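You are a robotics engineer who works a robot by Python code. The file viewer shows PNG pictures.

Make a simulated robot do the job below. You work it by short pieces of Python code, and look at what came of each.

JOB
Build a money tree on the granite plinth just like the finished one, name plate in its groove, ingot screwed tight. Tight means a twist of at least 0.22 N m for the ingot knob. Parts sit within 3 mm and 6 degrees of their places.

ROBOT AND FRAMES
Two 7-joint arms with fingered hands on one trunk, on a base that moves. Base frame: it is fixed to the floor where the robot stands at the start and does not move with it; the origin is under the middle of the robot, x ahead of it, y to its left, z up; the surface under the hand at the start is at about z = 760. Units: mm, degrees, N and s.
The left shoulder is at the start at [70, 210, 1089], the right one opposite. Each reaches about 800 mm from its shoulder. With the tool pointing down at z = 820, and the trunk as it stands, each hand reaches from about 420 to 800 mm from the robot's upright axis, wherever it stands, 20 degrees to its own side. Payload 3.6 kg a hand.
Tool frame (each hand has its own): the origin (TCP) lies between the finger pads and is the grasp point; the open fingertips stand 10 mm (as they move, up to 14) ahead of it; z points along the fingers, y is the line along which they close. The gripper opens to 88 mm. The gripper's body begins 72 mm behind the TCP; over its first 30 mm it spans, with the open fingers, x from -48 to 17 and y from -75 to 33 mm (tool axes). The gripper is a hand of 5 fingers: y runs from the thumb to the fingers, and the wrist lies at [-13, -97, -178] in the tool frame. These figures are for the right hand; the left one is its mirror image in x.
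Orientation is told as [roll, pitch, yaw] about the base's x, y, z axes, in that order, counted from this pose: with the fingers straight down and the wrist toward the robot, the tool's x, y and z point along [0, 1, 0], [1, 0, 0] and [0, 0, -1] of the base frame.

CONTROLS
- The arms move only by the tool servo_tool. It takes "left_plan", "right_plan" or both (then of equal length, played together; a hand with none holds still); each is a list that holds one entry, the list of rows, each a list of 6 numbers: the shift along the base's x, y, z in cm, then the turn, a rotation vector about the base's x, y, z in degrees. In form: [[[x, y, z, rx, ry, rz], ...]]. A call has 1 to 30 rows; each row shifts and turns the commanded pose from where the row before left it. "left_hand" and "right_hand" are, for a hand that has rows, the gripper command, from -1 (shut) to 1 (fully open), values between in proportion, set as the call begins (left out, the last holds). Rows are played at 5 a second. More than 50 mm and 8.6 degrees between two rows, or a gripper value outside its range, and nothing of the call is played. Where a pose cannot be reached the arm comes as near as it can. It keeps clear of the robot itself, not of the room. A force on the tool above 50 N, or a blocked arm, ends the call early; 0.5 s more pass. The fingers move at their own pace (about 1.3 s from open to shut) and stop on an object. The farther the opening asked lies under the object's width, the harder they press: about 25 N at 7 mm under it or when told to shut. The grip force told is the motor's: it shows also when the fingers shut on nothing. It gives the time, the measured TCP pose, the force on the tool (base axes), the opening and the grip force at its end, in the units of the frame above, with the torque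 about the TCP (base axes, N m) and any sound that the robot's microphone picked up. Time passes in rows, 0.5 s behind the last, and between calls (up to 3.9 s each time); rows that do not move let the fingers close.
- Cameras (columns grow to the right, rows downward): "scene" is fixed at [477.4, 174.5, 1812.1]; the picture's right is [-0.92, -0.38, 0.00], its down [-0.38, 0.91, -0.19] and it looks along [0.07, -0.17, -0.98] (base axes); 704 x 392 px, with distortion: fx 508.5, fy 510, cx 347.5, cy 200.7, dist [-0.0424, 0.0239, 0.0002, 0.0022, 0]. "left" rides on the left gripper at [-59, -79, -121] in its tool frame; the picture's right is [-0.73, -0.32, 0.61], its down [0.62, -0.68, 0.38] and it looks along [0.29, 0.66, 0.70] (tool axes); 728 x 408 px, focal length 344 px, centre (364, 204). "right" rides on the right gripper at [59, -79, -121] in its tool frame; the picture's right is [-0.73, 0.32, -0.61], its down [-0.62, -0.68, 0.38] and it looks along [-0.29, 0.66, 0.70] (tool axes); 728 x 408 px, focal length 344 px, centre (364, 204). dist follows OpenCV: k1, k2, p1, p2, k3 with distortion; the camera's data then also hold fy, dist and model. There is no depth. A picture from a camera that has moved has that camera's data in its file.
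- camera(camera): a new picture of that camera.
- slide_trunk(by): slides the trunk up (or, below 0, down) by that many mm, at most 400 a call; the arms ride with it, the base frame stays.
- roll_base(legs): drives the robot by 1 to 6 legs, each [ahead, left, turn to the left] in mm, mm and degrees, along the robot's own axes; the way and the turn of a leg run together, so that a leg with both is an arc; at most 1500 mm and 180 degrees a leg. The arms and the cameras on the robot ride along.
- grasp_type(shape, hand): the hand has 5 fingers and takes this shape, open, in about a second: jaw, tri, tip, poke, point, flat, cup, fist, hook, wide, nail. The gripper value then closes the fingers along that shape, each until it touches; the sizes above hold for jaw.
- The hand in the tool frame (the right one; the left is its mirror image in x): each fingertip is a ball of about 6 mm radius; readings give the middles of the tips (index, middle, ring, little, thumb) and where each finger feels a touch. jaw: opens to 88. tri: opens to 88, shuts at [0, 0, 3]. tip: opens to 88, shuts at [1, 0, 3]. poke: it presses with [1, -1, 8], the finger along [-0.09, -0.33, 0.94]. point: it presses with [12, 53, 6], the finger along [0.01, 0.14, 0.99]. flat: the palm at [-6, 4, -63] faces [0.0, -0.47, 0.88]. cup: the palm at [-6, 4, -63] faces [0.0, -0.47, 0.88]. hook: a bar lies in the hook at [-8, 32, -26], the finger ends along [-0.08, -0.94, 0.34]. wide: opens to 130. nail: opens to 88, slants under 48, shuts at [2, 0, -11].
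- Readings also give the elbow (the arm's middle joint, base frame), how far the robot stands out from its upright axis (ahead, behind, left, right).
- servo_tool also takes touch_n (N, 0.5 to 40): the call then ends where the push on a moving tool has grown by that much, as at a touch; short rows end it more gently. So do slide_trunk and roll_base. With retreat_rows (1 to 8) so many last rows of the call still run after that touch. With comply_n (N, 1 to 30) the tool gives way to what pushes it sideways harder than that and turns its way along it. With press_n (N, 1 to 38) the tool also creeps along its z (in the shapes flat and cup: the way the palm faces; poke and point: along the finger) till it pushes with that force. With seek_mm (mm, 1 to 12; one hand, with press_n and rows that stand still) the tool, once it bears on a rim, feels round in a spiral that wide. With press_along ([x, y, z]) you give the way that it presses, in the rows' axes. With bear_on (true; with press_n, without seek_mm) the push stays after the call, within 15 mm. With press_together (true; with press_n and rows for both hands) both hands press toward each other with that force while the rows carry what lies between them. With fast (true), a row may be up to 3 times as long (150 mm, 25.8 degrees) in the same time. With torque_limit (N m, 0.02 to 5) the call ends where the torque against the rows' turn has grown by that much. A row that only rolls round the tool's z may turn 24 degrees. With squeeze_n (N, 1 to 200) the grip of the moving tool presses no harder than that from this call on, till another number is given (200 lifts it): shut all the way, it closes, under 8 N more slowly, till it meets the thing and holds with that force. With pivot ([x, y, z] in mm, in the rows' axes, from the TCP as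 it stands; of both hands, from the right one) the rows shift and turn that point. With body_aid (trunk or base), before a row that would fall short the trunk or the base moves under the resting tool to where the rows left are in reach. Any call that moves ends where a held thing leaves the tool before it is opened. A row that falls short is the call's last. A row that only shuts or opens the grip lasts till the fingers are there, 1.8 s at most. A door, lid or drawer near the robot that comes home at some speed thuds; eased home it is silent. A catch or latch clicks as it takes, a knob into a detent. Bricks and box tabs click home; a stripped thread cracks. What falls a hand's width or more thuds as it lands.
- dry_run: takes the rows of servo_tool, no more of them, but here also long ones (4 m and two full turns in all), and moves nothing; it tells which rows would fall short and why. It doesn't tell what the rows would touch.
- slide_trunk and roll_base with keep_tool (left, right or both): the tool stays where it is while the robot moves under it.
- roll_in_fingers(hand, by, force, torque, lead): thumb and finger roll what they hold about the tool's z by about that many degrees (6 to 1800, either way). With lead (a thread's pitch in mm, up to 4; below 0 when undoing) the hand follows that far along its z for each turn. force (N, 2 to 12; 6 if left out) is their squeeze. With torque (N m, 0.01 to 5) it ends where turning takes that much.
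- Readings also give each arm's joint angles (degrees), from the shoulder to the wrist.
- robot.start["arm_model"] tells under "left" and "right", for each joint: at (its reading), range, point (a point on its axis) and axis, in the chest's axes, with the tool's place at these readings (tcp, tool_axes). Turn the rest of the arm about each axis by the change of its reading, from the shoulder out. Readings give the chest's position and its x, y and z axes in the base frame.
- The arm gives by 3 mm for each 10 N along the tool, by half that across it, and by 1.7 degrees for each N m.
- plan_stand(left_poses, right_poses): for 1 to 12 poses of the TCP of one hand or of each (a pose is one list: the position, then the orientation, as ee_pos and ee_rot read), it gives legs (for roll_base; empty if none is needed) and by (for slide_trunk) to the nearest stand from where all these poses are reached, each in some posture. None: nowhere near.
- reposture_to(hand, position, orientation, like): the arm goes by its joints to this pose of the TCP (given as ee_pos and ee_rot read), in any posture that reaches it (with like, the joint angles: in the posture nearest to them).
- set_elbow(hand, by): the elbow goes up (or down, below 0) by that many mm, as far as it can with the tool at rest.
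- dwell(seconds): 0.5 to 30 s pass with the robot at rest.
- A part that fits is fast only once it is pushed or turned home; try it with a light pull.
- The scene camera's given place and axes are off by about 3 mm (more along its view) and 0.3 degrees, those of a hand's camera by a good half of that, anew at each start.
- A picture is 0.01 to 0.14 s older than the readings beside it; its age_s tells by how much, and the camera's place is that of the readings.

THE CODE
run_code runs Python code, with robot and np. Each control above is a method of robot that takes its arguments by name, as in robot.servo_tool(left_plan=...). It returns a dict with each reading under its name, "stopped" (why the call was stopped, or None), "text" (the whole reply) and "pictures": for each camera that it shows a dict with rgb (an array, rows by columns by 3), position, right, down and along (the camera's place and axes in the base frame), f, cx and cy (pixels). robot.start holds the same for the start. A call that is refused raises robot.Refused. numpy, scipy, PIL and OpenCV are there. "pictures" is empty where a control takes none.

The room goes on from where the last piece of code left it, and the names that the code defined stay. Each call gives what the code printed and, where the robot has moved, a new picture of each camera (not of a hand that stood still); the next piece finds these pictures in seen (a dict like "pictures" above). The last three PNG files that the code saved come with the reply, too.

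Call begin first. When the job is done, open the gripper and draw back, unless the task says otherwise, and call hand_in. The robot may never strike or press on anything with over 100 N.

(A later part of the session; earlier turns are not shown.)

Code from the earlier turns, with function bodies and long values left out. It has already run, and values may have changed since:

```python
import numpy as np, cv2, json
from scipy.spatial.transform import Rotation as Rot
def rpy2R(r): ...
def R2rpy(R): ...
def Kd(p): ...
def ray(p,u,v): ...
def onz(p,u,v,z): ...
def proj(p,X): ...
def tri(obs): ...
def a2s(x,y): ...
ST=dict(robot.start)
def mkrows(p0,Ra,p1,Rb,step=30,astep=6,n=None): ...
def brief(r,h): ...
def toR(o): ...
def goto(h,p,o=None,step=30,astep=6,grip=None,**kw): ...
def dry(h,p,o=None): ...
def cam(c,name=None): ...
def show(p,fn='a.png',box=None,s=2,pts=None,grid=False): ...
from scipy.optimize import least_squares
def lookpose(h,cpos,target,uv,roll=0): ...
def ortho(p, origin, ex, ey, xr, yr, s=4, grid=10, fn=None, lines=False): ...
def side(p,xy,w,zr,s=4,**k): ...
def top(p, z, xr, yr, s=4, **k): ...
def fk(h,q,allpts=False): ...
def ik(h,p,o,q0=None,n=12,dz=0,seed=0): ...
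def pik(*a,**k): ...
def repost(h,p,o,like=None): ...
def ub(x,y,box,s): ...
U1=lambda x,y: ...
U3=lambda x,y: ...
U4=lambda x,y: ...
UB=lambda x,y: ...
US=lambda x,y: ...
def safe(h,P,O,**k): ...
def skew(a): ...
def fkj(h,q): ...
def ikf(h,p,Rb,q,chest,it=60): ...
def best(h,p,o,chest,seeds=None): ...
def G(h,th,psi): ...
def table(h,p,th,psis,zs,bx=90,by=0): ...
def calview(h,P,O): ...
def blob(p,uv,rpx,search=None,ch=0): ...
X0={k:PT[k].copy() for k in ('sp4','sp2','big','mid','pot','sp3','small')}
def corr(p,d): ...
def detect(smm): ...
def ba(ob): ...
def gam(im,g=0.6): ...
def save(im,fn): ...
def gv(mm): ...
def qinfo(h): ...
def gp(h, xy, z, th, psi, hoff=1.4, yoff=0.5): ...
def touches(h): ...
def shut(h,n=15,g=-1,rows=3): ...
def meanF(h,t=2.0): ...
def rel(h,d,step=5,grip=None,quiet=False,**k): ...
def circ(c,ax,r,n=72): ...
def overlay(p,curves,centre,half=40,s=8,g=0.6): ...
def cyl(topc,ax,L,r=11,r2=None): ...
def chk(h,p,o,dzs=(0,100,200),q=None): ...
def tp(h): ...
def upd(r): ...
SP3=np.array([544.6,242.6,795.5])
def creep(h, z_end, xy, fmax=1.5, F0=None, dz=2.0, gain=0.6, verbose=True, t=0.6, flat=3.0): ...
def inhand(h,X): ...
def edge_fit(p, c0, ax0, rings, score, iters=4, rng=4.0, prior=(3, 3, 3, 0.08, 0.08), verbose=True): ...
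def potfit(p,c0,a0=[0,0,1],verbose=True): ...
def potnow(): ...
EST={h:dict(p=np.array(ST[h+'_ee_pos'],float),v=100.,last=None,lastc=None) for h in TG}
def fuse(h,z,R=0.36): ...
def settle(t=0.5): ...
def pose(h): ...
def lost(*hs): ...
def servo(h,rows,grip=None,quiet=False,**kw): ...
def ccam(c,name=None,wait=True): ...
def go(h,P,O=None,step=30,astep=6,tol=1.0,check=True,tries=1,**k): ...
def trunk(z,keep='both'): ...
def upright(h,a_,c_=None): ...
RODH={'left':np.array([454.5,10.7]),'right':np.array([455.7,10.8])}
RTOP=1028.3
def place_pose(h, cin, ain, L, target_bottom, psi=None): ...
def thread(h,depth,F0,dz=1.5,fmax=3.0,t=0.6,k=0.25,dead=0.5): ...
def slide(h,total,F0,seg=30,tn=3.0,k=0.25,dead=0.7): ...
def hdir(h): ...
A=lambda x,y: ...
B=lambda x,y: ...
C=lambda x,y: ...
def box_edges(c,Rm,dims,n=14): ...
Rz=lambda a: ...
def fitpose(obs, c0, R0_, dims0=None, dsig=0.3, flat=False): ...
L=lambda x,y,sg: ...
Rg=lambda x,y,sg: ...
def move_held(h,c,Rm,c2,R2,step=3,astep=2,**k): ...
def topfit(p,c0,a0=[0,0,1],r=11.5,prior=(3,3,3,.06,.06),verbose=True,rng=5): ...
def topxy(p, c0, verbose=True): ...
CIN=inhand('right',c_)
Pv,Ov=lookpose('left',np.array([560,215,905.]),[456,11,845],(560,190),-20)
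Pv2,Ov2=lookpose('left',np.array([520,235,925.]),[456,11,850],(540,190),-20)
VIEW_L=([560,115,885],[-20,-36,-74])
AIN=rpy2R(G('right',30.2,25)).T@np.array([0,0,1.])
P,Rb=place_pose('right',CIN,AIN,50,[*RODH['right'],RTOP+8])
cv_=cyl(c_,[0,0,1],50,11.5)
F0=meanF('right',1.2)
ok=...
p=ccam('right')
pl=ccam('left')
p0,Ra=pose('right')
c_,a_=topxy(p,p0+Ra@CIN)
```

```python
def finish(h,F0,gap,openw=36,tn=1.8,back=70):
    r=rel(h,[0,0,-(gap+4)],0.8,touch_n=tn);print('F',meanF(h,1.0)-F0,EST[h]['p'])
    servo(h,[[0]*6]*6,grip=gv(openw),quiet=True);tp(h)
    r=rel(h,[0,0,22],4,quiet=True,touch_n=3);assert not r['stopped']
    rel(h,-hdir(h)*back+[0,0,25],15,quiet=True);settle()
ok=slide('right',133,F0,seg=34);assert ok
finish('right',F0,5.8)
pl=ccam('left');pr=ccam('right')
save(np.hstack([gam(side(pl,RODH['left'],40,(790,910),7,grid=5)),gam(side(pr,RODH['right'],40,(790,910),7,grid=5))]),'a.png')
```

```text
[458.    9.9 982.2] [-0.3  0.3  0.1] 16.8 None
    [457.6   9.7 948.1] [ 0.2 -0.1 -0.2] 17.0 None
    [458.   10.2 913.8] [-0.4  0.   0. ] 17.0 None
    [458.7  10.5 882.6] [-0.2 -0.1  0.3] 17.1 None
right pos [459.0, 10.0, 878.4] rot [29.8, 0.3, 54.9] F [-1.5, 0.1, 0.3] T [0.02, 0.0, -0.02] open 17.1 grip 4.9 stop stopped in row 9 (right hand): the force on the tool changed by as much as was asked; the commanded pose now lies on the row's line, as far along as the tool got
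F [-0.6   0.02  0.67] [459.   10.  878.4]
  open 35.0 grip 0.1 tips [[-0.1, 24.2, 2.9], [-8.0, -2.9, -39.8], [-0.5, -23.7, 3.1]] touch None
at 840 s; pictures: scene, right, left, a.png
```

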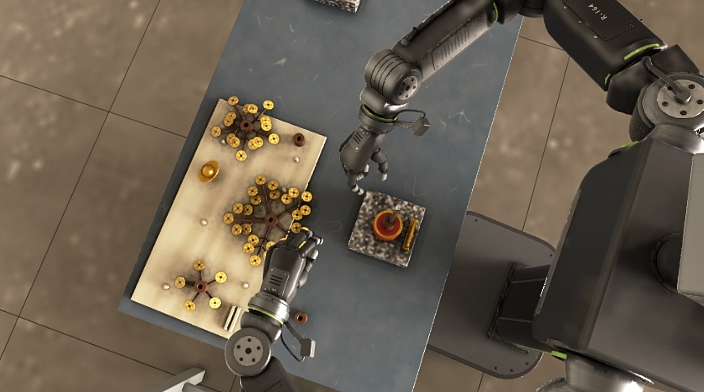

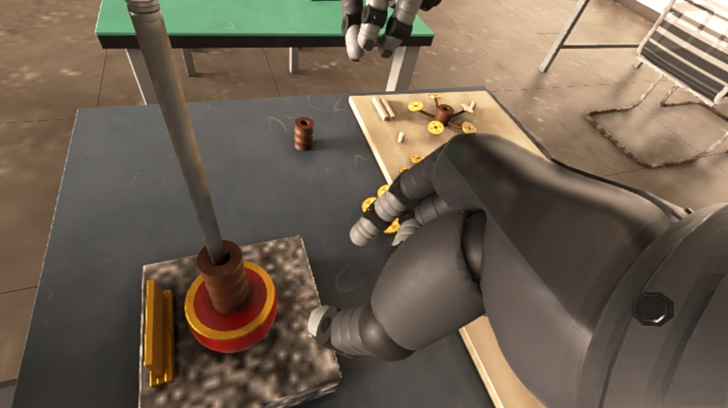

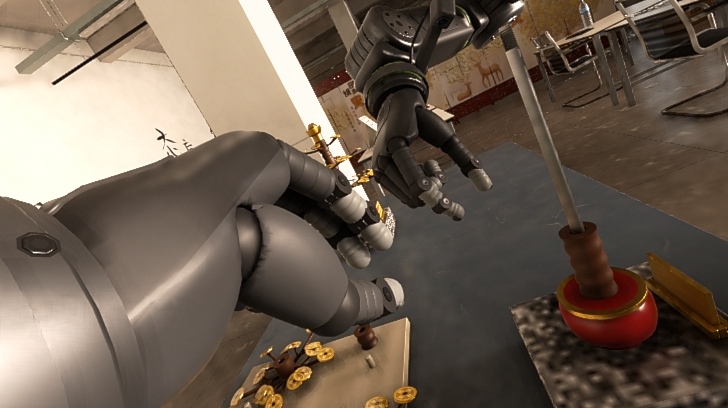

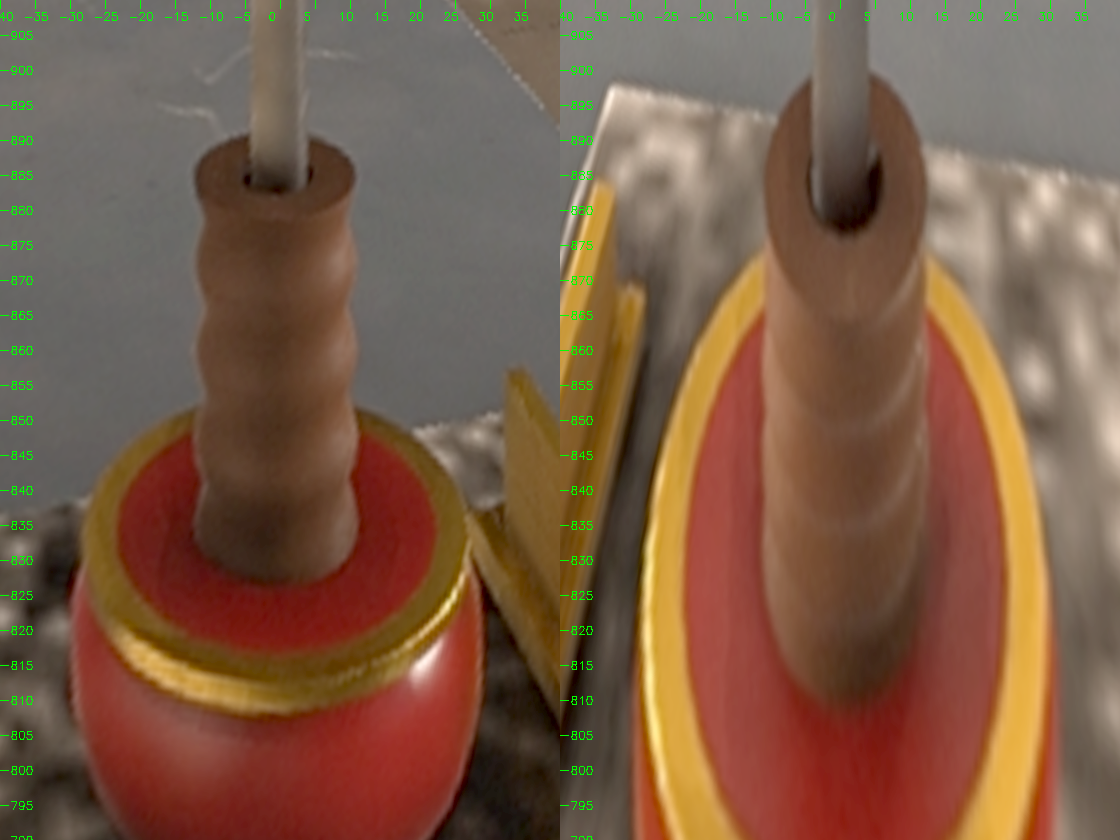

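```python
def pol(X,c): d=np.array(X)[:2]-c[:2];return np.hypot(*d),np.degrees(np.arctan2(d[1],d[0]))
cB=np.mean([X0['B%d'%i] for i in range(5)],0);print(cB,[np.round((pol(X0['B%d'%i],cB)[0],pol(X0['B%d'%i],cB)[1]%72),1) for i in range(5)])
print([np.round((pol(X0['b%d'%i],cB)[0],pol(X0['b%d'%i],cB)[1]%72),1) for i in range(10)])
print('mid',[np.round((pol(X0['M%d'%i],X0['mid'])[0],pol(X0['M%d'%i],X0['mid'])[1]%72),1) for i in range(1,5)])
print('small',[np.round((pol(X0['S%d'%i],X0['small'])[0],pol(X0['S%d'%i],X0['small'])[1]%72),1) for i in range(5)])
go('left',[600,190,950],[-20,-36,-70],tol=6)
go('right',[600,-30,920],G('right',28,39),tol=6)
trunk(1090);qinfo('right');qinfo('left')
BIG=np.array([cB[0],cB[1],793.4])
P,O=gp('right',BIG,BIG[2]-5.0,28,39,hoff=1.5,yoff=-0.3)
go('right',P+[0,0,50],O,grip=gv(36),tol=2);qinfo('right')
go('right',P+[0,0,16],O,step=8)
p=ccam('right');c_,a_=topxy(p,BIG)
```

```text
[678.75  88.31 787.16] [array([87.5, 21. ]), array([87.6, 20.9]), array([87.6, 20.9]), array([87.4, 20.9]), array([87.6, 20.9])]
[array([73. ,  3.4]), array([73.1, 38.5]), array([73.1, 38.4]), array([73. ,  3.4]), array([73.1, 38.4]), array([73.1,  3.4]), array([73. , 38.5]), array([73.1,  3.5]), array([73. , 38.5]), array([73. ,  3.5])]
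mid [array([65.4, 34.1]), array([65.1, 33.4]), array([65.5, 33. ]), array([66.1, 33.2])]
small [array([44.1, 13.3]), array([43. , 13.1]), array([43. , 11.9]), array([44., 10.]), array([44.2, 11.7])]
left est [600.9 190.2 949.3] rot [-19.9, -36.4, -69.8] F [0.02, -0.37, -0.14] open 12.8 grip 0.0
right est [601.2 -29.  918.8] rot [28.1, -0.4, 39.4] F [-0.07, -0.13, 0.06] open 35.0 grip 0.0
trunk [92.9, -6.2, 1091.6] None
  q [78.3, 40.9, -78.4, 100.5, 93.6, -51.0, 24.8] elbow [409.2, -399.1, 1044.9] chest [92.9, -6.3, 1091.8]
  q [58.6, 58.4, -56.4, 83.7, 146.3, -68.1, -63.3] elbow [323.8, 451.9, 1013.9] chest [92.9, -6.3, 1091.8]
right est [679.6  87.5 839.2] rot [27.9, 0.2, 39.0] F [-0.01, -0.01, -0.17] open 35.0 grip 0.1
  q [72.9, 11.9, -79.3, 63.4, 91.7, -47.1, 12.7] elbow [449.7, -254.3, 1007.8] chest [93.3, -5.5, 1092.7]
right est [680.4  87.7 804.4] rot [28.1, -0.3, 39.0] F [0.23, -0.09, -0.15] open 35.0 grip 0.0
   top [677.84  87.98 793.4 ] tilt [-3.76 -1.66]
at 853 s; pictures: scene, right, left
```

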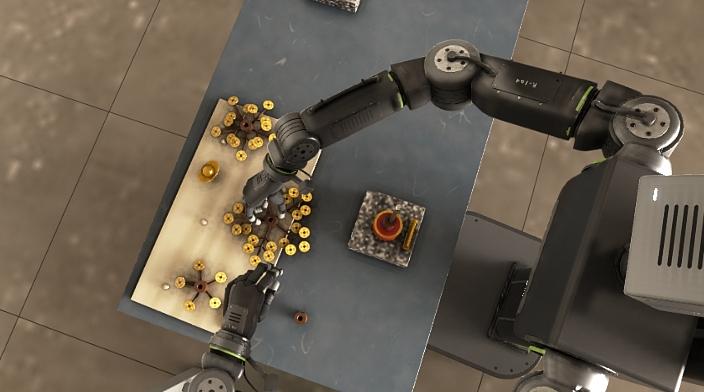

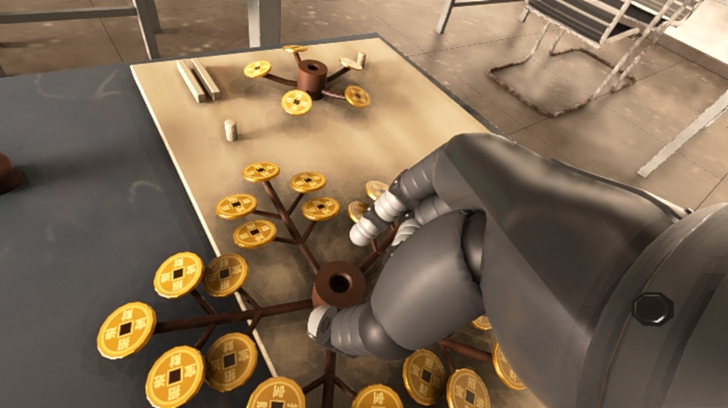

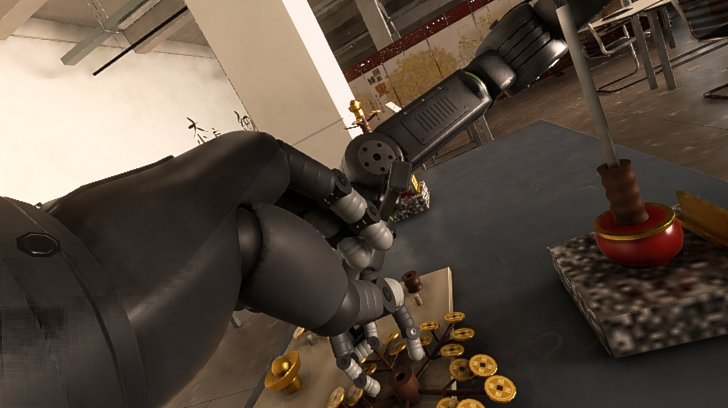

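```python
def ring(r,z,offs=(0,)): return [[r*np.cos(np.radians(72*k+o)),r*np.sin(np.radians(72*k+o)),z] for k in range(5) for o in offs]
TM={'big':np.array(ring(87.55,-6.25)+ring(73.05,-7.25,(-17.5,17.5))),'mid':np.array(ring(65.3,-6.3)),'small':np.array(ring(43.5,-6.2))}
def tierfit(pics,name,c0,R0_,search=3.0,verbose=True,prior=(2,2,2,4,4,4)):
    M=np.vstack([TM[name],[0,0,-0.8]]);x=np.zeros(6);c0=np.array(c0,float)
    W=lambda x:c0+x[:3]+(cv2.Rodrigues(np.radians(x[3:]))[0]@R0_@M.T).T
    for sm in (search,1.5):
        ob=[]
        for p in pics:
            for i,X in enumerate(W(x)):
                dep=(X-p['position'])@p['along']
                if dep<60: continue
                sc=p['f']/dep;uv=blob(p,proj(p,X),max(1,(4.3 if i==len(M)-1 else 2.0)*sc*.85),max(2,sm*sc))
                if uv is not None and i<len(M)-1:
                    w=p['rgb'][max(0,int(uv[1]-5*sc)):int(uv[1]+5*sc)+1,max(0,int(uv[0]-5*sc)):int(uv[0]+5*sc)+1].reshape(-1,3).astype(float);m=np.median(w,0)
                    if m[0]<1.25*m[2] or m[0]<70: uv=None
                if uv is not None: ob.append((p,i,uv))
        f=lambda x:np.r_[np.concatenate([proj(p,W(x)[i])-uv for p,i,uv in ob])/.25,x/np.array(prior)]
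        s=least_squares(f,x,loss='cauchy');x=s.x
    Rm=cv2.Rodrigues(np.radians(x[3:]))[0]@R0_;e=np.linalg.norm(s.fun[:-6].reshape(-1,2),axis=1)*.25
    if verbose: print('   tier',c0+x[:3],'tilt',np.degrees(Rm[:2,2]),'yaw %.1f'%(np.degrees(np.arctan2(Rm[1,0],Rm[0,0]))%72),'n',len(ob),'good',(e<.6).sum())
    return c0+x[:3],Rm
go('left',[560,270,970],[-20,-36,-60],tol=6)
c_,Rm=tierfit([ccam('right')],'big',BIG,Rz(20.9))
P,O=gp('right',c_,c_[2]-5.0,28,39,hoff=1.5,yoff=-0.3)
go('right',P,O,step=2.5,touch_n=2.5,tries=0);print(meanF('right',1))
c_,Rm=tierfit([ccam('right')],'big',c_,Rm);print(inhand('right',c_))
servo('right',[[0]*6]*5,grip=gv(28),quiet=True)
shut('right',7,rows=6)
c_,Rm=tierfit([ccam('right')],'big',c_,Rm);p0,Ra=pose('right');TI=dict(c=Ra.T@(c_-p0),R=Ra.T@Rm,name='big',h='right')
def tiernow(extra=()):
    h=TI['h'];p=ccam(h);p0,Ra=pose(h);c_,Rm=tierfit([p],TI['name'],p0+Ra@TI['c'],Ra@TI['R']);TI['c']=Ra.T@(c_-p0);TI['R']=Ra.T@Rm;print('     t',ST['clock'],'in hand',TI['c'],'open',ST[h+'_opening']);return c_,Rm
F0=meanF('right',1);rel('right',[0,0,7],1.5);print(meanF('right',1)-F0);tp('right');tiernow();settle(4);tiernow();
```

```text
left est [560.3 269.7 970.5] rot [-20.0, -36.2, -60.1] F [-0.33, 0.13, 0.01] open 12.8 grip 0.0
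   tier [678.19  88.1  792.68] tilt [ 0.02 -0.31] yaw 20.9 n 8 good 6
right est [680.   87.1 787.5] rot [27.9, 0.3, 39.1] F [-0.07, -0.1, 0.16] open 35.0 grip 0.0
[ 0.15  0.21 -0.29]
   tier [678.68  87.98 793.12] tilt [ 0.08 -0.11] yaw 21.1 n 9 good 8
[ 3.93 -0.55 -4.33]
right pos [681.1, 87.4, 787.0] rot [27.9, 0.2, 39.1] F [-0.5, 1.0, -0.4] T [0.02, 0.0, 0.0] open 16.8 grip 7.4 stop None
  tips [[-0.1, 13.7, 4.0], [-6.9, -2.1, -48.3], [-21.1, -4.9, -52.9], [-31.7, -6.4, -59.2], [-0.2, -16.2, 1.9]]
right_touch: [[0.4, 12.0, 4.8], -, -, -, [-0.3, -11.6, 1.3]]
   tier [678.73  87.55 793.25] tilt [0.42 0.07] yaw 23.3 n 9 good 8
right pos [679.9, 86.4, 793.5] rot [27.9, 0.3, 39.1] F [0.8, 1.6, -1.3] T [0.01, -0.02, 0.01] open 16.4 grip 6.8 stop None
[ 0.7   0.95 -1.81]
  open 16.4 grip 6.5 tips [[0.3, 14.4, 3.7], [-6.9, -2.1, -48.3], [0.3, -14.4, 2.0]] touch [[0.3, 11.8, 5.1], None, None, None, [-1.3, -10.8, 2.1]]
   tier [678.92  87.57 799.66] tilt [ 0.87 -0.38] yaw 23.5 n 9 good 8
     t 867.8 in hand [ 3.35 -0.32 -4.28] open 16.4
   tier [679.05  87.4  799.46] tilt [ 0.51 -0.48] yaw 24.6 n 9 good 8
     t 872.3 in hand [ 3.08 -0.33 -4.21] open 16.5
at 872 s; pictures: scene, right, left
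```

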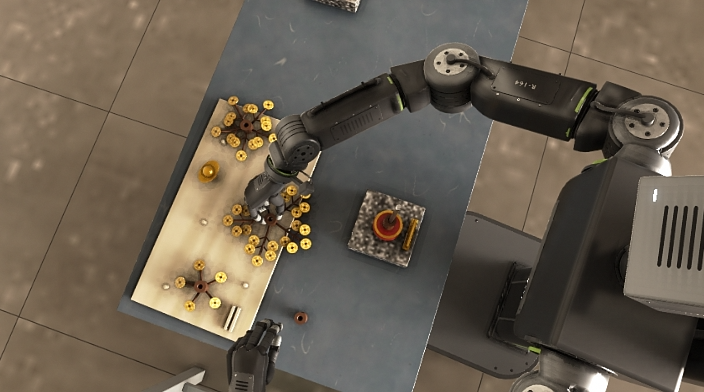

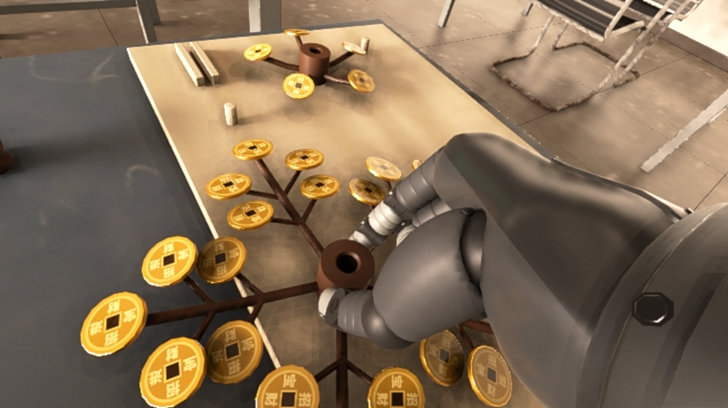

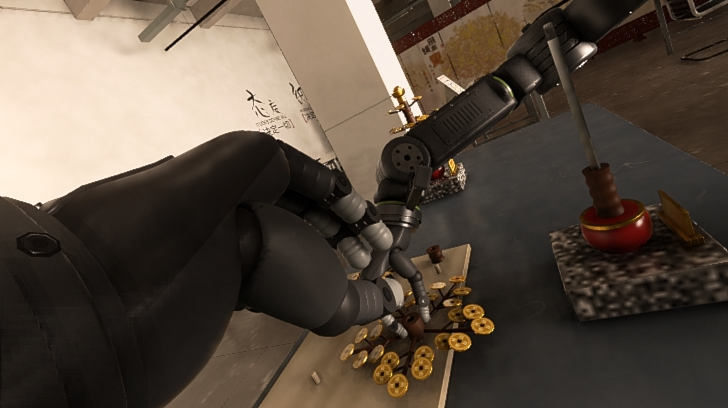

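```python
rel('right',[0.3,0.4,2],1,quiet=True);rel('right',[0,0,11],2,quiet=True);print(meanF('right',1)-F0);tiernow()
for i in range(3):
    servo('right',[[0.5,0,0,0,0,0]]*2+[[-0.5,0,0,0,0,0]]*2+[[0,0,0.5,0,0,0]]*2+[[0,0,-0.5,0,0,0]]*2,quiet=True);settle(2.5);tiernow()
tp('right')
```

```text
[-0.05 -0.66 -1.16]
   tier [678.46  88.27 812.39] tilt [-1.44  1.74] yaw 26.6 n 9 good 8
     t 876.1 in hand [ 3.87 -1.24 -3.91] open 15.9
   tier [677.94  88.63 812.51] tilt [-0.47  2.72] yaw 25.7 n 9 good 8
     t 881.1 in hand [ 4.29 -0.88 -3.97] open 16.4
   tier [678.18  88.56 812.63] tilt [-0.61  3.06] yaw 25.9 n 9 good 8
     t 886.1 in hand [ 4.32 -0.87 -3.92] open 16.4
   tier [678.21  88.9  812.66] tilt [-0.73  3.34] yaw 26.2 n 9 good 8
     t 891.2 in hand [ 4.33 -0.86 -3.89] open 16.4
  open 16.4 grip 7.1 tips [[1.1, 13.7, 4.3], [-6.9, -2.1, -48.3], [1.0, -15.9, 2.0]] touch [[1.1, 11.3, 4.0], None, None, None, [0.0, -11.8, 2.0]]
at 891 s; pictures: scene, right
```

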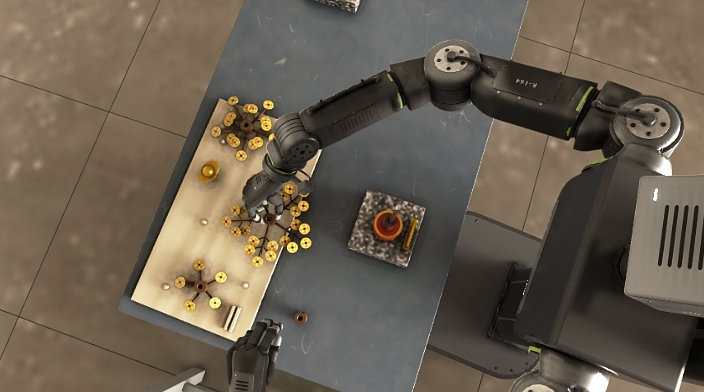

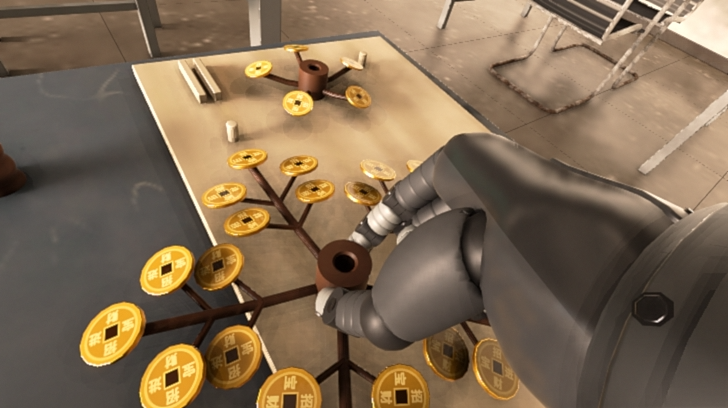

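```python
def tier_to(c_,Rm,top,yaw,step=12,astep=3,**k):
    cur=np.degrees(np.arctan2(Rm[1,0],Rm[0,0]));yaw=cur+((yaw-cur+36)%72-36) if k.pop('near',True) else yaw
    return move_held(TI['h'],c_,Rm,top,Rz(yaw),step,astep,**k)
rel('right',[0,0,55],8,quiet=True);settle()
trunk(1295,None);c_,Rm=tiernow()
go('left',[585,170,1085],[-20,-36,-72],tol=8)
YB=22.0
tier_to(c_,Rm,[560,30,1075],YB);c_,Rm=tiernow()
tier_to(c_,Rm,[*RODH['right'],RTOP+24+10],YB,step=10);c_,Rm=tiernow();qinfo('right')
pl=ccam('left');save(gam(side(pl,RODH['left'],50,(1000,1100),8,grid=5)),'a.png')
```

```text
trunk [93.9, -6.0, 1295.5] None
   tier [ 678.47   88.02 1072.85] tilt [-3.04  2.8 ] yaw 27.6 n 10 good 8
     t 897.8 in hand [ 4.18 -1.58 -3.58] open 15.9
left est [ 586.3  171.1 1085.1] rot [-20.1, -35.8, -71.9] F [-0.08, 0.47, 0.16] open 12.8 grip 0.2
   tier [ 559.56   30.48 1076.26] tilt [0.03 2.38] yaw 21.7 n 9 good 7
     t 903.3 in hand [ 4.24 -1.17 -3.38] open 16.0
   tier [ 455.31    7.75 1063.92] tilt [0.94 1.6 ] yaw 22.6 n 5 good 2
     t 906.4 in hand [ 5.26 -3.29 -5.49] open 16.0
  q [65.3, 47.3, -85.1, 130.4, 54.8, -43.0, 66.0] elbow [368.0, -423.7, 1208.3] chest [92.2, -7.1, 1298.8]
at 907 s; pictures: scene, right, left, a.png
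```

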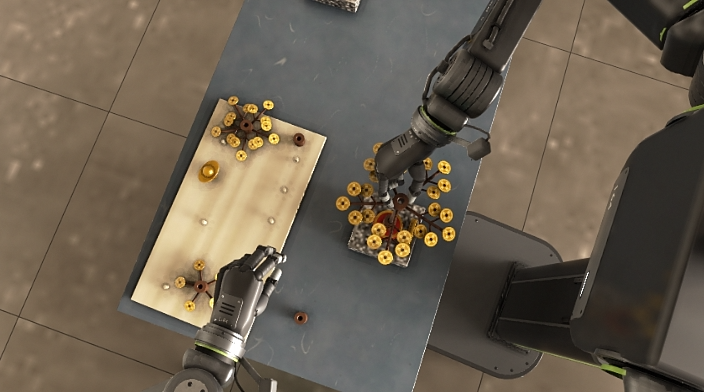

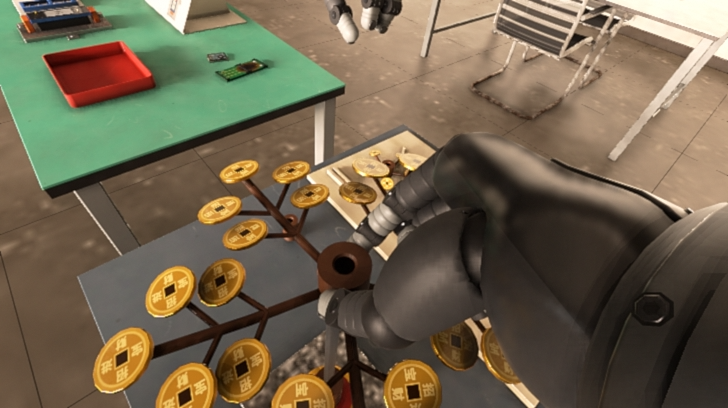

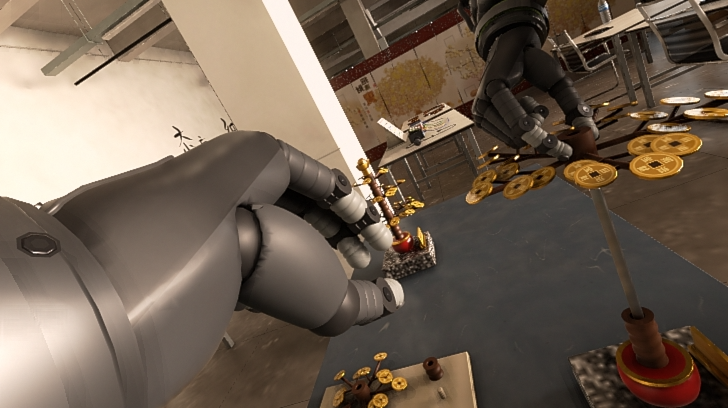

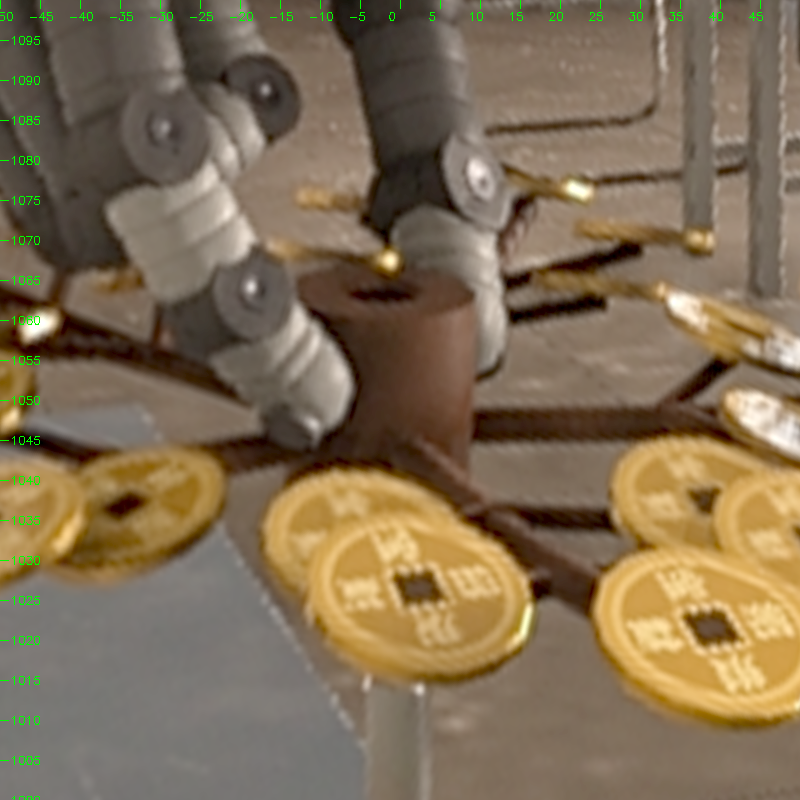

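```python
def coins_in(p,box=(0,0,728,408)):
    # dark or see-through square holes inside gold discs
    im=p['rgb'].astype('f4');g=((im[...,0]>1.45*im[...,2])&(im[...,1]>1.15*im[...,2])&(im[...,1]>0.58*im[...,0])&(im[...,0]>60)).astype('u1')
    return g
def tierfit2(pics,name,c0,R0_,ytool,verbose=True):
    bestr=None
    import io,contextlib
    for a in (0,3,-3,6,-6,9,-9,12):
        for yw in (0,2.5,-2.5):
            Rs=Rot.from_rotvec(np.array(ytool)*np.radians(a)).as_matrix()@R0_@Rz(yw)
            buf=io.StringIO()
            try:
                with contextlib.redirect_stdout(buf): c,Rm=tierfit(pics,name,c0,Rs,3.0,prior=(1.5,1.5,1.5,4,4,4))
            except Exception as ex: continue
            good=int(buf.getvalue().split('good')[1])
            if bestr is None or good>bestr[0]: bestr=(good,c,Rm,buf.getvalue())
        if bestr and bestr[0]>=(7 if name=='big' else 4)*len(pics): break
    if verbose: print(bestr[3],end='')
    return bestr[1],bestr[2]
p=ccam('right',wait=False);p0,Ra=pose('right')
c_,Rm=tierfit2([p],'big',p0+Ra@np.array([4.24,-1.17,-3.38]),Rz(22),Ra[:,1]);print(Ra.T@(c_-p0))
show(p,'a.png',(60,120,560,408),2.6,pts=proj(p,c_+(Rm@np.vstack([TM['big'],[0,0,-.8]]).T).T));
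```

```text
tier [ 456.57    9.16 1060.85] tilt [-2.28  0.75] yaw 24.6 n 6 good 6
[ 3.94 -1.48 -2.67]
at 907 s; pictures: a.png
```

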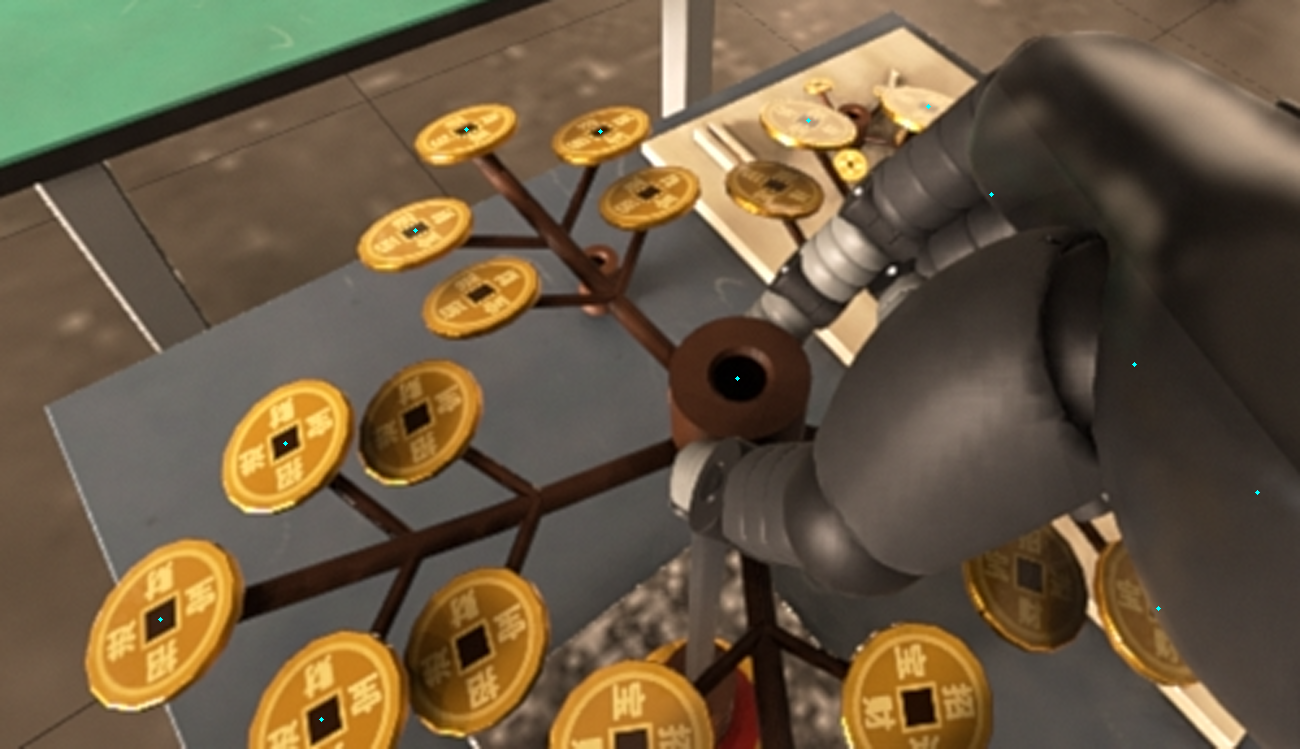

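```python
RODH['right']=np.array([456.0,10.5])
def tiernow():
    h=TI['h'];p=ccam(h);p0,Ra=pose(h);c_,Rm=tierfit2([p],TI['name'],p0+Ra@TI['c'],Ra@TI['R'],Ra[:,1]);TI['c']=Ra.T@(c_-p0);TI['R']=Ra.T@Rm;print('     t',ST['clock'],'in hand',TI['c'],'open',ST[h+'_opening']);return c_,Rm
TI['c']=Ra.T@(c_-p0);TI['R']=Ra.T@Rm
tier_to(c_,Rm,[*RODH['right'],RTOP+24+4],YB,step=3,astep=2);c_,Rm=tiernow()
b=c_-Rm[:,2]*24;d=RODH['right']-b[:2];print('bottom',b,d);assert np.linalg.norm(d)<2.5
rel('right',[d[0],d[1],RTOP+1.5-b[2]],3,quiet=True);F0=meanF('right',0.8);print(F0)
ok=thread('right',9,F0,dz=1.5,fmax=1.6,t=0.5);print(ok);c_,Rm=tiernow()
if ok:
    ok=thread('right',20,F0,dz=4,fmax=2,t=0.5);c_,Rm=tiernow()
tp('right')
```

```text
tier [ 456.06   10.95 1056.4 ] tilt [-0.08  0.05] yaw 21.6 n 6 good 6
     t 908.2 in hand [ 4.02 -1.35 -2.53] open 16.0
bottom [ 456.09   10.93 1032.4 ] [-0.09 -0.43]
[ 0.08  0.01 -1.34]
    [ 458.2    9.1 1047.9] [ 0.2 -0.1  0. ]
    [ 458.1    9.1 1046.4] [ 0.1  0.2 -0.2]
    [ 458.2    9.2 1044.7] [-0.4  0.2  0.2]
    [ 458.2    9.4 1043.1] [-0.1 -0.2  0.2]
    [ 458.2    9.4 1041.5] [-0.2  0.4  0.4]
    [ 457.9    9.4 1040. ] [-0.6  0.   0.2]
True
   tier [ 456.32   10.38 1044.63] tilt [ 1.94 -0.39] yaw 20.5 n 9 good 7
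     t 916.8 in hand [ 3.98 -1.03 -2.74] open 16.1
    [ 458.1    9.7 1036.1] [-0.6  0.3 -0.1]
    [ 458.     9.7 1032.2] [-0.1  0.1  1. ]
    [ 458.     9.6 1028.4] [ 0.2  0.5 -0. ]
    [ 457.9    9.7 1024.5] [-0.  -0.2 -0.2]
    [ 457.7    9.8 1020.4] [ 0.2  0.6 -0.2]
   tier [ 456.97   10.42 1025.47] tilt [2.19 0.07] yaw 23.5 n 5 good 5
     t 922.6 in hand [ 3.66 -0.53 -3.66] open 17.2
  open 17.2 grip 6.7 tips [[-0.5, 13.1, 3.8], [-6.9, -2.1, -48.3], [-0.6, -14.9, 1.6]] touch [[-0.3, 10.7, 4.1], None, None, None, [-0.8, -10.1, 2.4]]
at 923 s; pictures: scene, right
```

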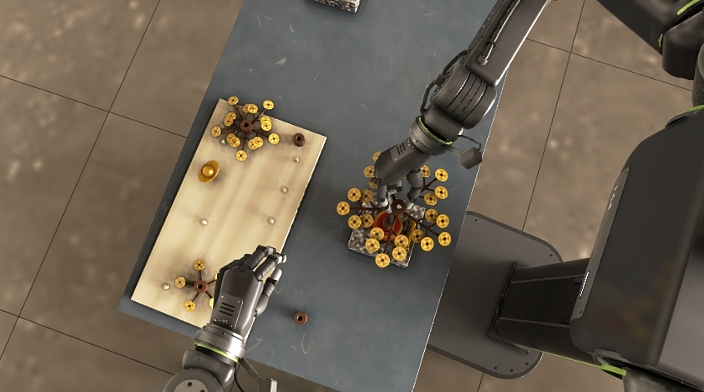

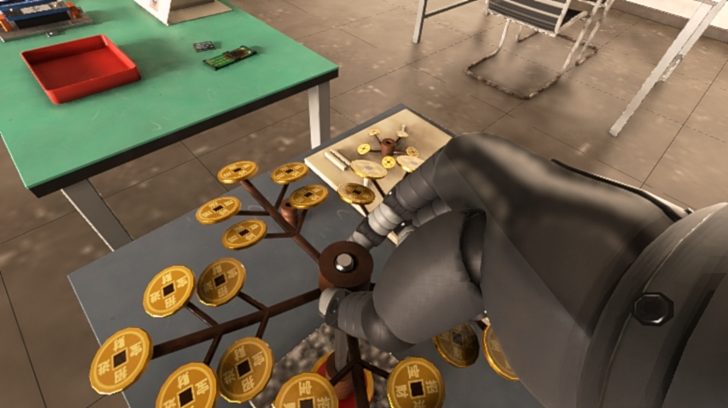

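```python
print(ST['right_ee_rot'])
ok=slide('right',110,F0,seg=37);assert ok
c_,Rm=tiernow()
def spin(h,c,ang):
    p0,Ra=pose(h);D=Rz(ang);c=np.array([c[0],c[1],p0[2]]);return goto(h,c+D@(p0-c),D@Ra,3,2,quiet=True)
def yawerr(Rm,y): return (y-np.degrees(np.arctan2(Rm[1,0],Rm[0,0]))+36)%72-36
e=yawerr(Rm,YB);print(e)
if abs(e)>0.7: spin('right',c_,e)
gap=c_[2]-908.6;print(gap)
r=rel('right',[0,0,-(gap+4)],0.8,touch_n=1.8);print('F',meanF('right',1.0)-F0);c_,Rm=tiernow()
```

```text
[35.8, 0.8, 31.0]
    [457.5   9.8 983.5] [-0.5  0.8 -0.2] 17.2 None
    [457.    9.9 946.3] [0.2 0.3 0.2] 16.2 None
    [457.6   9.8 910. ] [-0.  -0.1  0.2] 16.3 None
   tier [456.29  11.08 914.79] tilt [1.08 2.26] yaw 23.4 n 6 good 6
     t 934.5 in hand [ 4.04 -0.54 -3.05] open 16.3
-1.4091595785706374
6.192478983222031
right pos [457.3, 9.7, 905.2] rot [36.0, 0.8, 29.6] F [-0.2, 0.9, 0.3] T [0.03, -0.01, 0.03] open 16.4 grip 6.4 stop stopped in row 10 (right hand): the force on the tool changed by as much as was asked; the commanded pose now lies on the row's line, as far along as the tool got
F [-0.22  0.16  0.57]
   tier [455.92  10.82 910.28] tilt [1.39 0.96] yaw 21.1 n 5 good 5
     t 939.2 in hand [ 4.08 -0.76 -3.19] open 16.4
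at 939 s; pictures: scene, right, left
```

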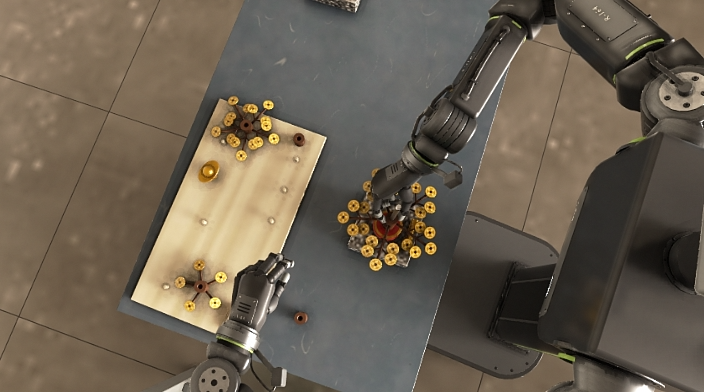

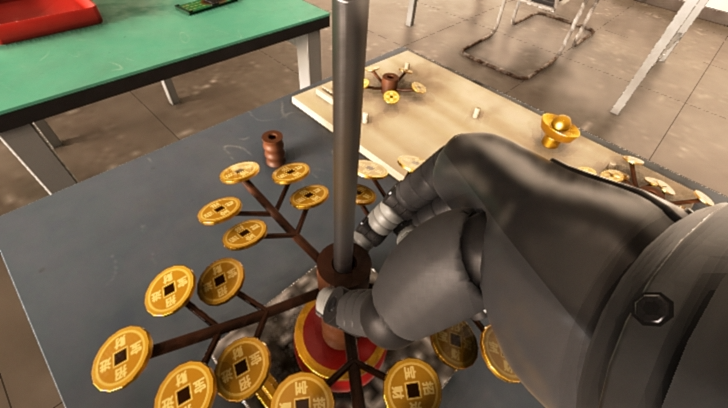

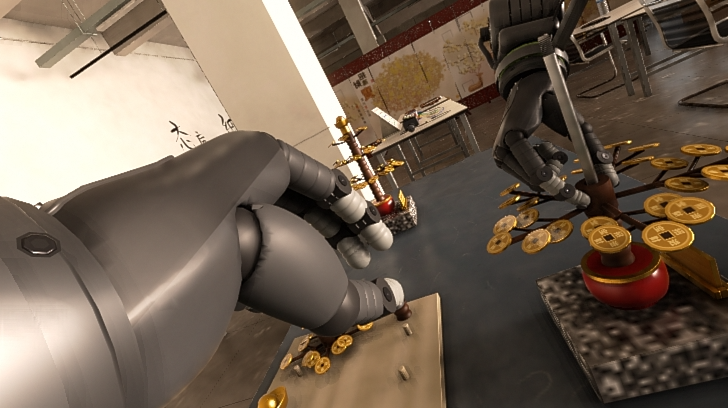

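```python
rel('right',[0,0,-0.6],1,quiet=True)
servo('right',[[0]*6]*6,grip=gv(31),quiet=True);tp('right');tiernow()
r=rel('right',[0,0,25],3,quiet=True,touch_n=2.5);print(r['stopped'])
rel('right',-hdir('right')*45+[0,0,25],10,quiet=True);settle()
pr=ccam('right');pl=ccam('left');s=ccam('scene')
for q_ in (pr,pl,s): tierfit([q_],'big',[455.5,10.7,909],Rz(22),4)
save(gam(side(pl,RODH['left'],110,(790,960),5)),'a.png')
```

```text
open 29.7 grip 0.1 tips [[0.0, 21.5, 3.9], [-7.0, -3.0, -39.9], [-0.1, -21.7, 2.6]] touch None
   tier [455.47  10.49 909.79] tilt [0.19 0.04] yaw 21.7 n 5 good 5
     t 942.2 in hand [ 3.98 -1.37 -3.26] open 29.7
None
   tier [455.62  10.39 909.4 ] tilt [-0.2  -0.18] yaw 21.5 n 8 good 7
   tier [454.5    7.58 907.77] tilt [-1.41 -1.37] yaw 22.4 n 12 good 5
   tier [455.8   10.5  908.71] tilt [ 0.22 -0.36] yaw 21.7 n 15 good 14
at 949 s; pictures: scene, right, a.png
```

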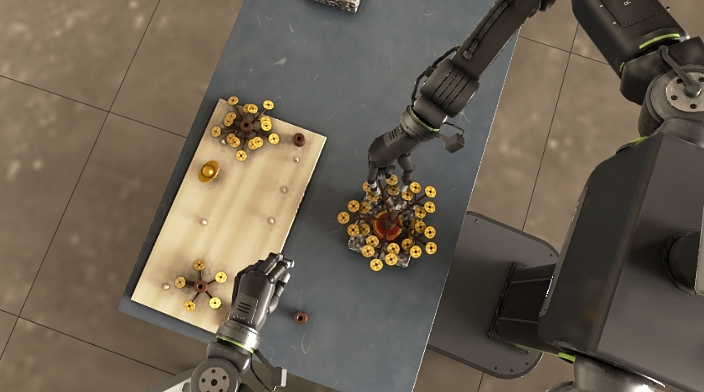

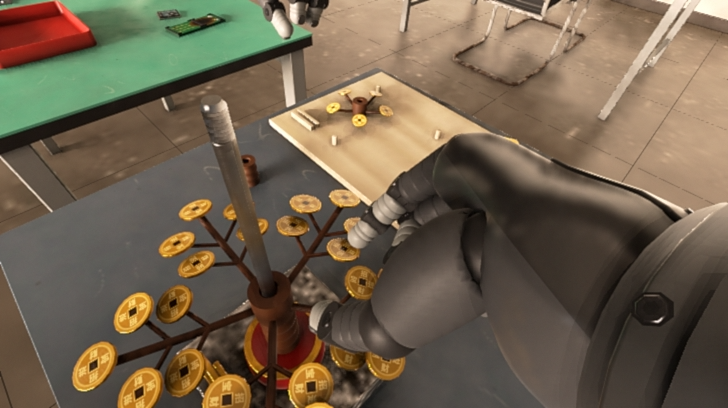

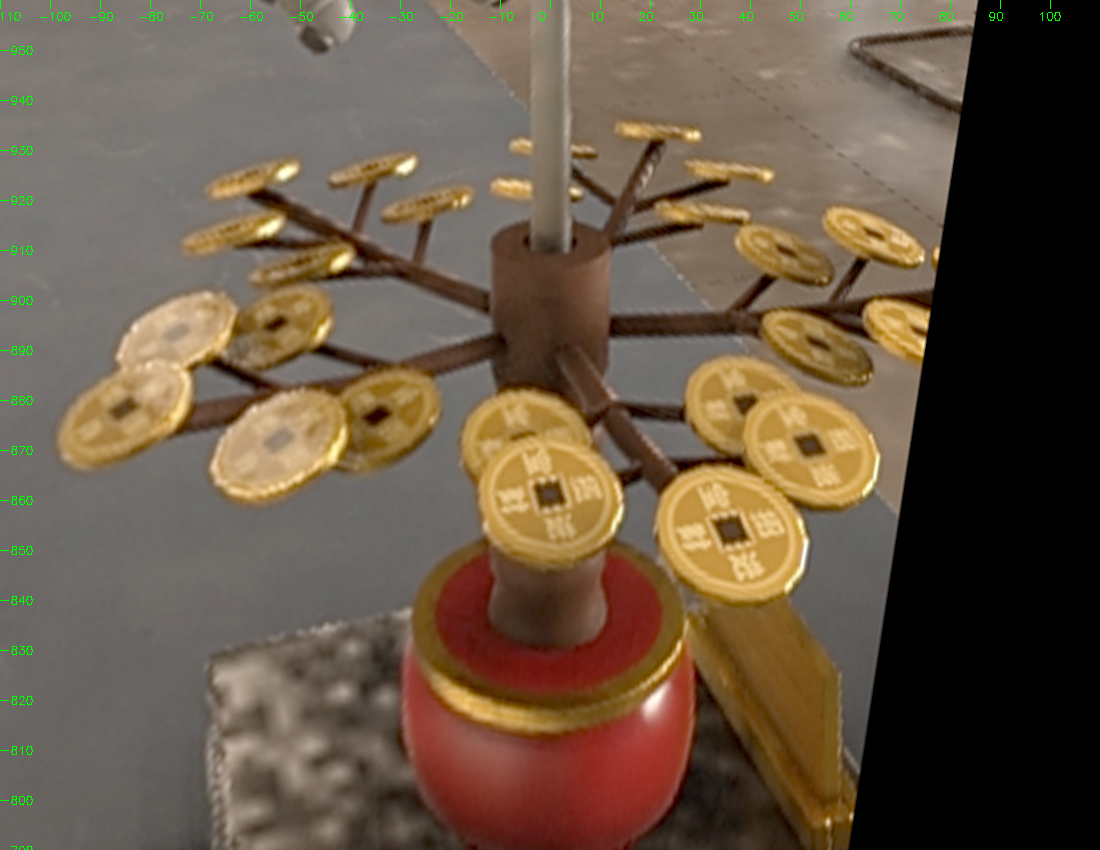

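```python
go('right',[580,-120,1000],G('right',30,40),tol=8)
go('right',[570,-110,960],[20,-35,68],tol=8);qinfo('right')
upd(robot.grasp_type(shape='tip',hand='left'))
P,O=gp('left',SP3,795.2-6.5,30,-35,hoff=1.2,yoff=-0.8)
go('left',P+[0,0,110],O,grip=gv(36),tol=5);qinfo('left')
go('left',P+[0,0,15],O,step=15)
c_,a_=topxy(ccam('left'),np.array([SP3[0],SP3[1],795.2]))
P,O=gp('left',c_,795.2-6.5,30,-35,hoff=1.2,yoff=-0.8)
go('left',P,O,step=3,touch_n=2.5,tries=0)
c_,a_=topxy(ccam('left'),c_);print(inhand('left',c_))
servo('left',[[0]*6]*5,grip=gv(27),quiet=True);tp('left')
shut('left',5,rows=6)
c_,a_=topxy(ccam('left'),c_);CIN=inhand('left',c_);AIN=pose('left')[1].T@np.array([0,0,1.]);print(CIN)
rel('left',[0,0,8],2,quiet=True);settle(3);tp('left')
p=ccam('left');p0,Ra=pose('left');c_,a_=topxy(p,p0+Ra@CIN);print(inhand('left',c_))
cv_=cyl(c_,[0,0,1],36,11.5);save(overlay(p,cv_,c_-[0,0,15],50,7),'a.png')
```

```text
right est [ 580.  -119.7  998.5] rot [30.1, -0.2, 40.1] F [-0.04, -0.14, -0.11] open 29.7 grip 0.1
right est [ 568.5 -110.3  960.7] rot [20.5, -35.1, 67.8] F [0.34, -0.07, -0.25] open 29.7 grip 0.0
  q [46.3, 52.6, -57.0, 95.4, 136.0, -50.3, -61.7] elbow [319.9, -448.9, 1058.8] chest [92.0, -7.0, 1190.5]
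left est [546.1 244.6 899.5] rot [-29.7, -0.2, -35.2] F [0.16, -0.11, 0.29] open 35.5 grip 0.1
  q [55.0, 72.4, -73.5, 100.3, 118.3, -44.8, -19.3] elbow [262.1, 485.8, 1128.0] chest [91.7, -6.8, 1190.5]
left est [546.1 243.2 803.7] rot [-30.1, -0.3, -34.9] F [0.02, 0.08, 0.24] open 35.5 grip 0.0
   top [543.91 242.32 795.2 ] tilt [-2.92  0.73]
left est [545.  243.2 788.4] rot [-29.9, 0.3, -34.9] F [0.29, -0.05, -0.41] open 35.5 grip 0.0
   top [543.69 242.68 795.2 ] tilt [-1.84  1.58]
[-4.46 -0.64 -5.48]
  open 29.5 grip 0.1 tips [[-0.1, 19.7, 2.0], [7.1, -3.0, -40.0], [0.6, -20.1, 1.1]] touch None
left pos [544.5, 244.0, 787.8] rot [-29.9, 0.1, -35.0] F [0.3, -0.1, 0.6] T [0.03, -0.01, 0.0] open 20.9 grip 5.7 stop None
  tips [[-0.7, 15.0, 2.5], [6.6, -2.2, -46.7], [20.2, -4.2, -53.8], [31.9, -4.7, -57.9], [0.5, -14.0, 2.0]]
left_touch: [[-0.8, 10.7, 2.9], -, -, -, [0.1, -9.3, 1.8]]
   top [545.41 242.02 795.2 ] tilt [-1.42  0.91]
[-4.08  1.16 -5.7 ]
  open 20.9 grip 4.7 tips [[-0.7, 15.0, 2.5], [6.6, -2.2, -46.7], [0.5, -14.0, 2.0]] touch [[-1.1, 10.9, 2.9], None, None, None, [0.1, -9.5, 2.2]]
   top [545.66 241.36 803.56] tilt [-1.31  0.69]
[-4.1   1.15 -5.69]
at 973 s; pictures: scene, right, left, a.png
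```

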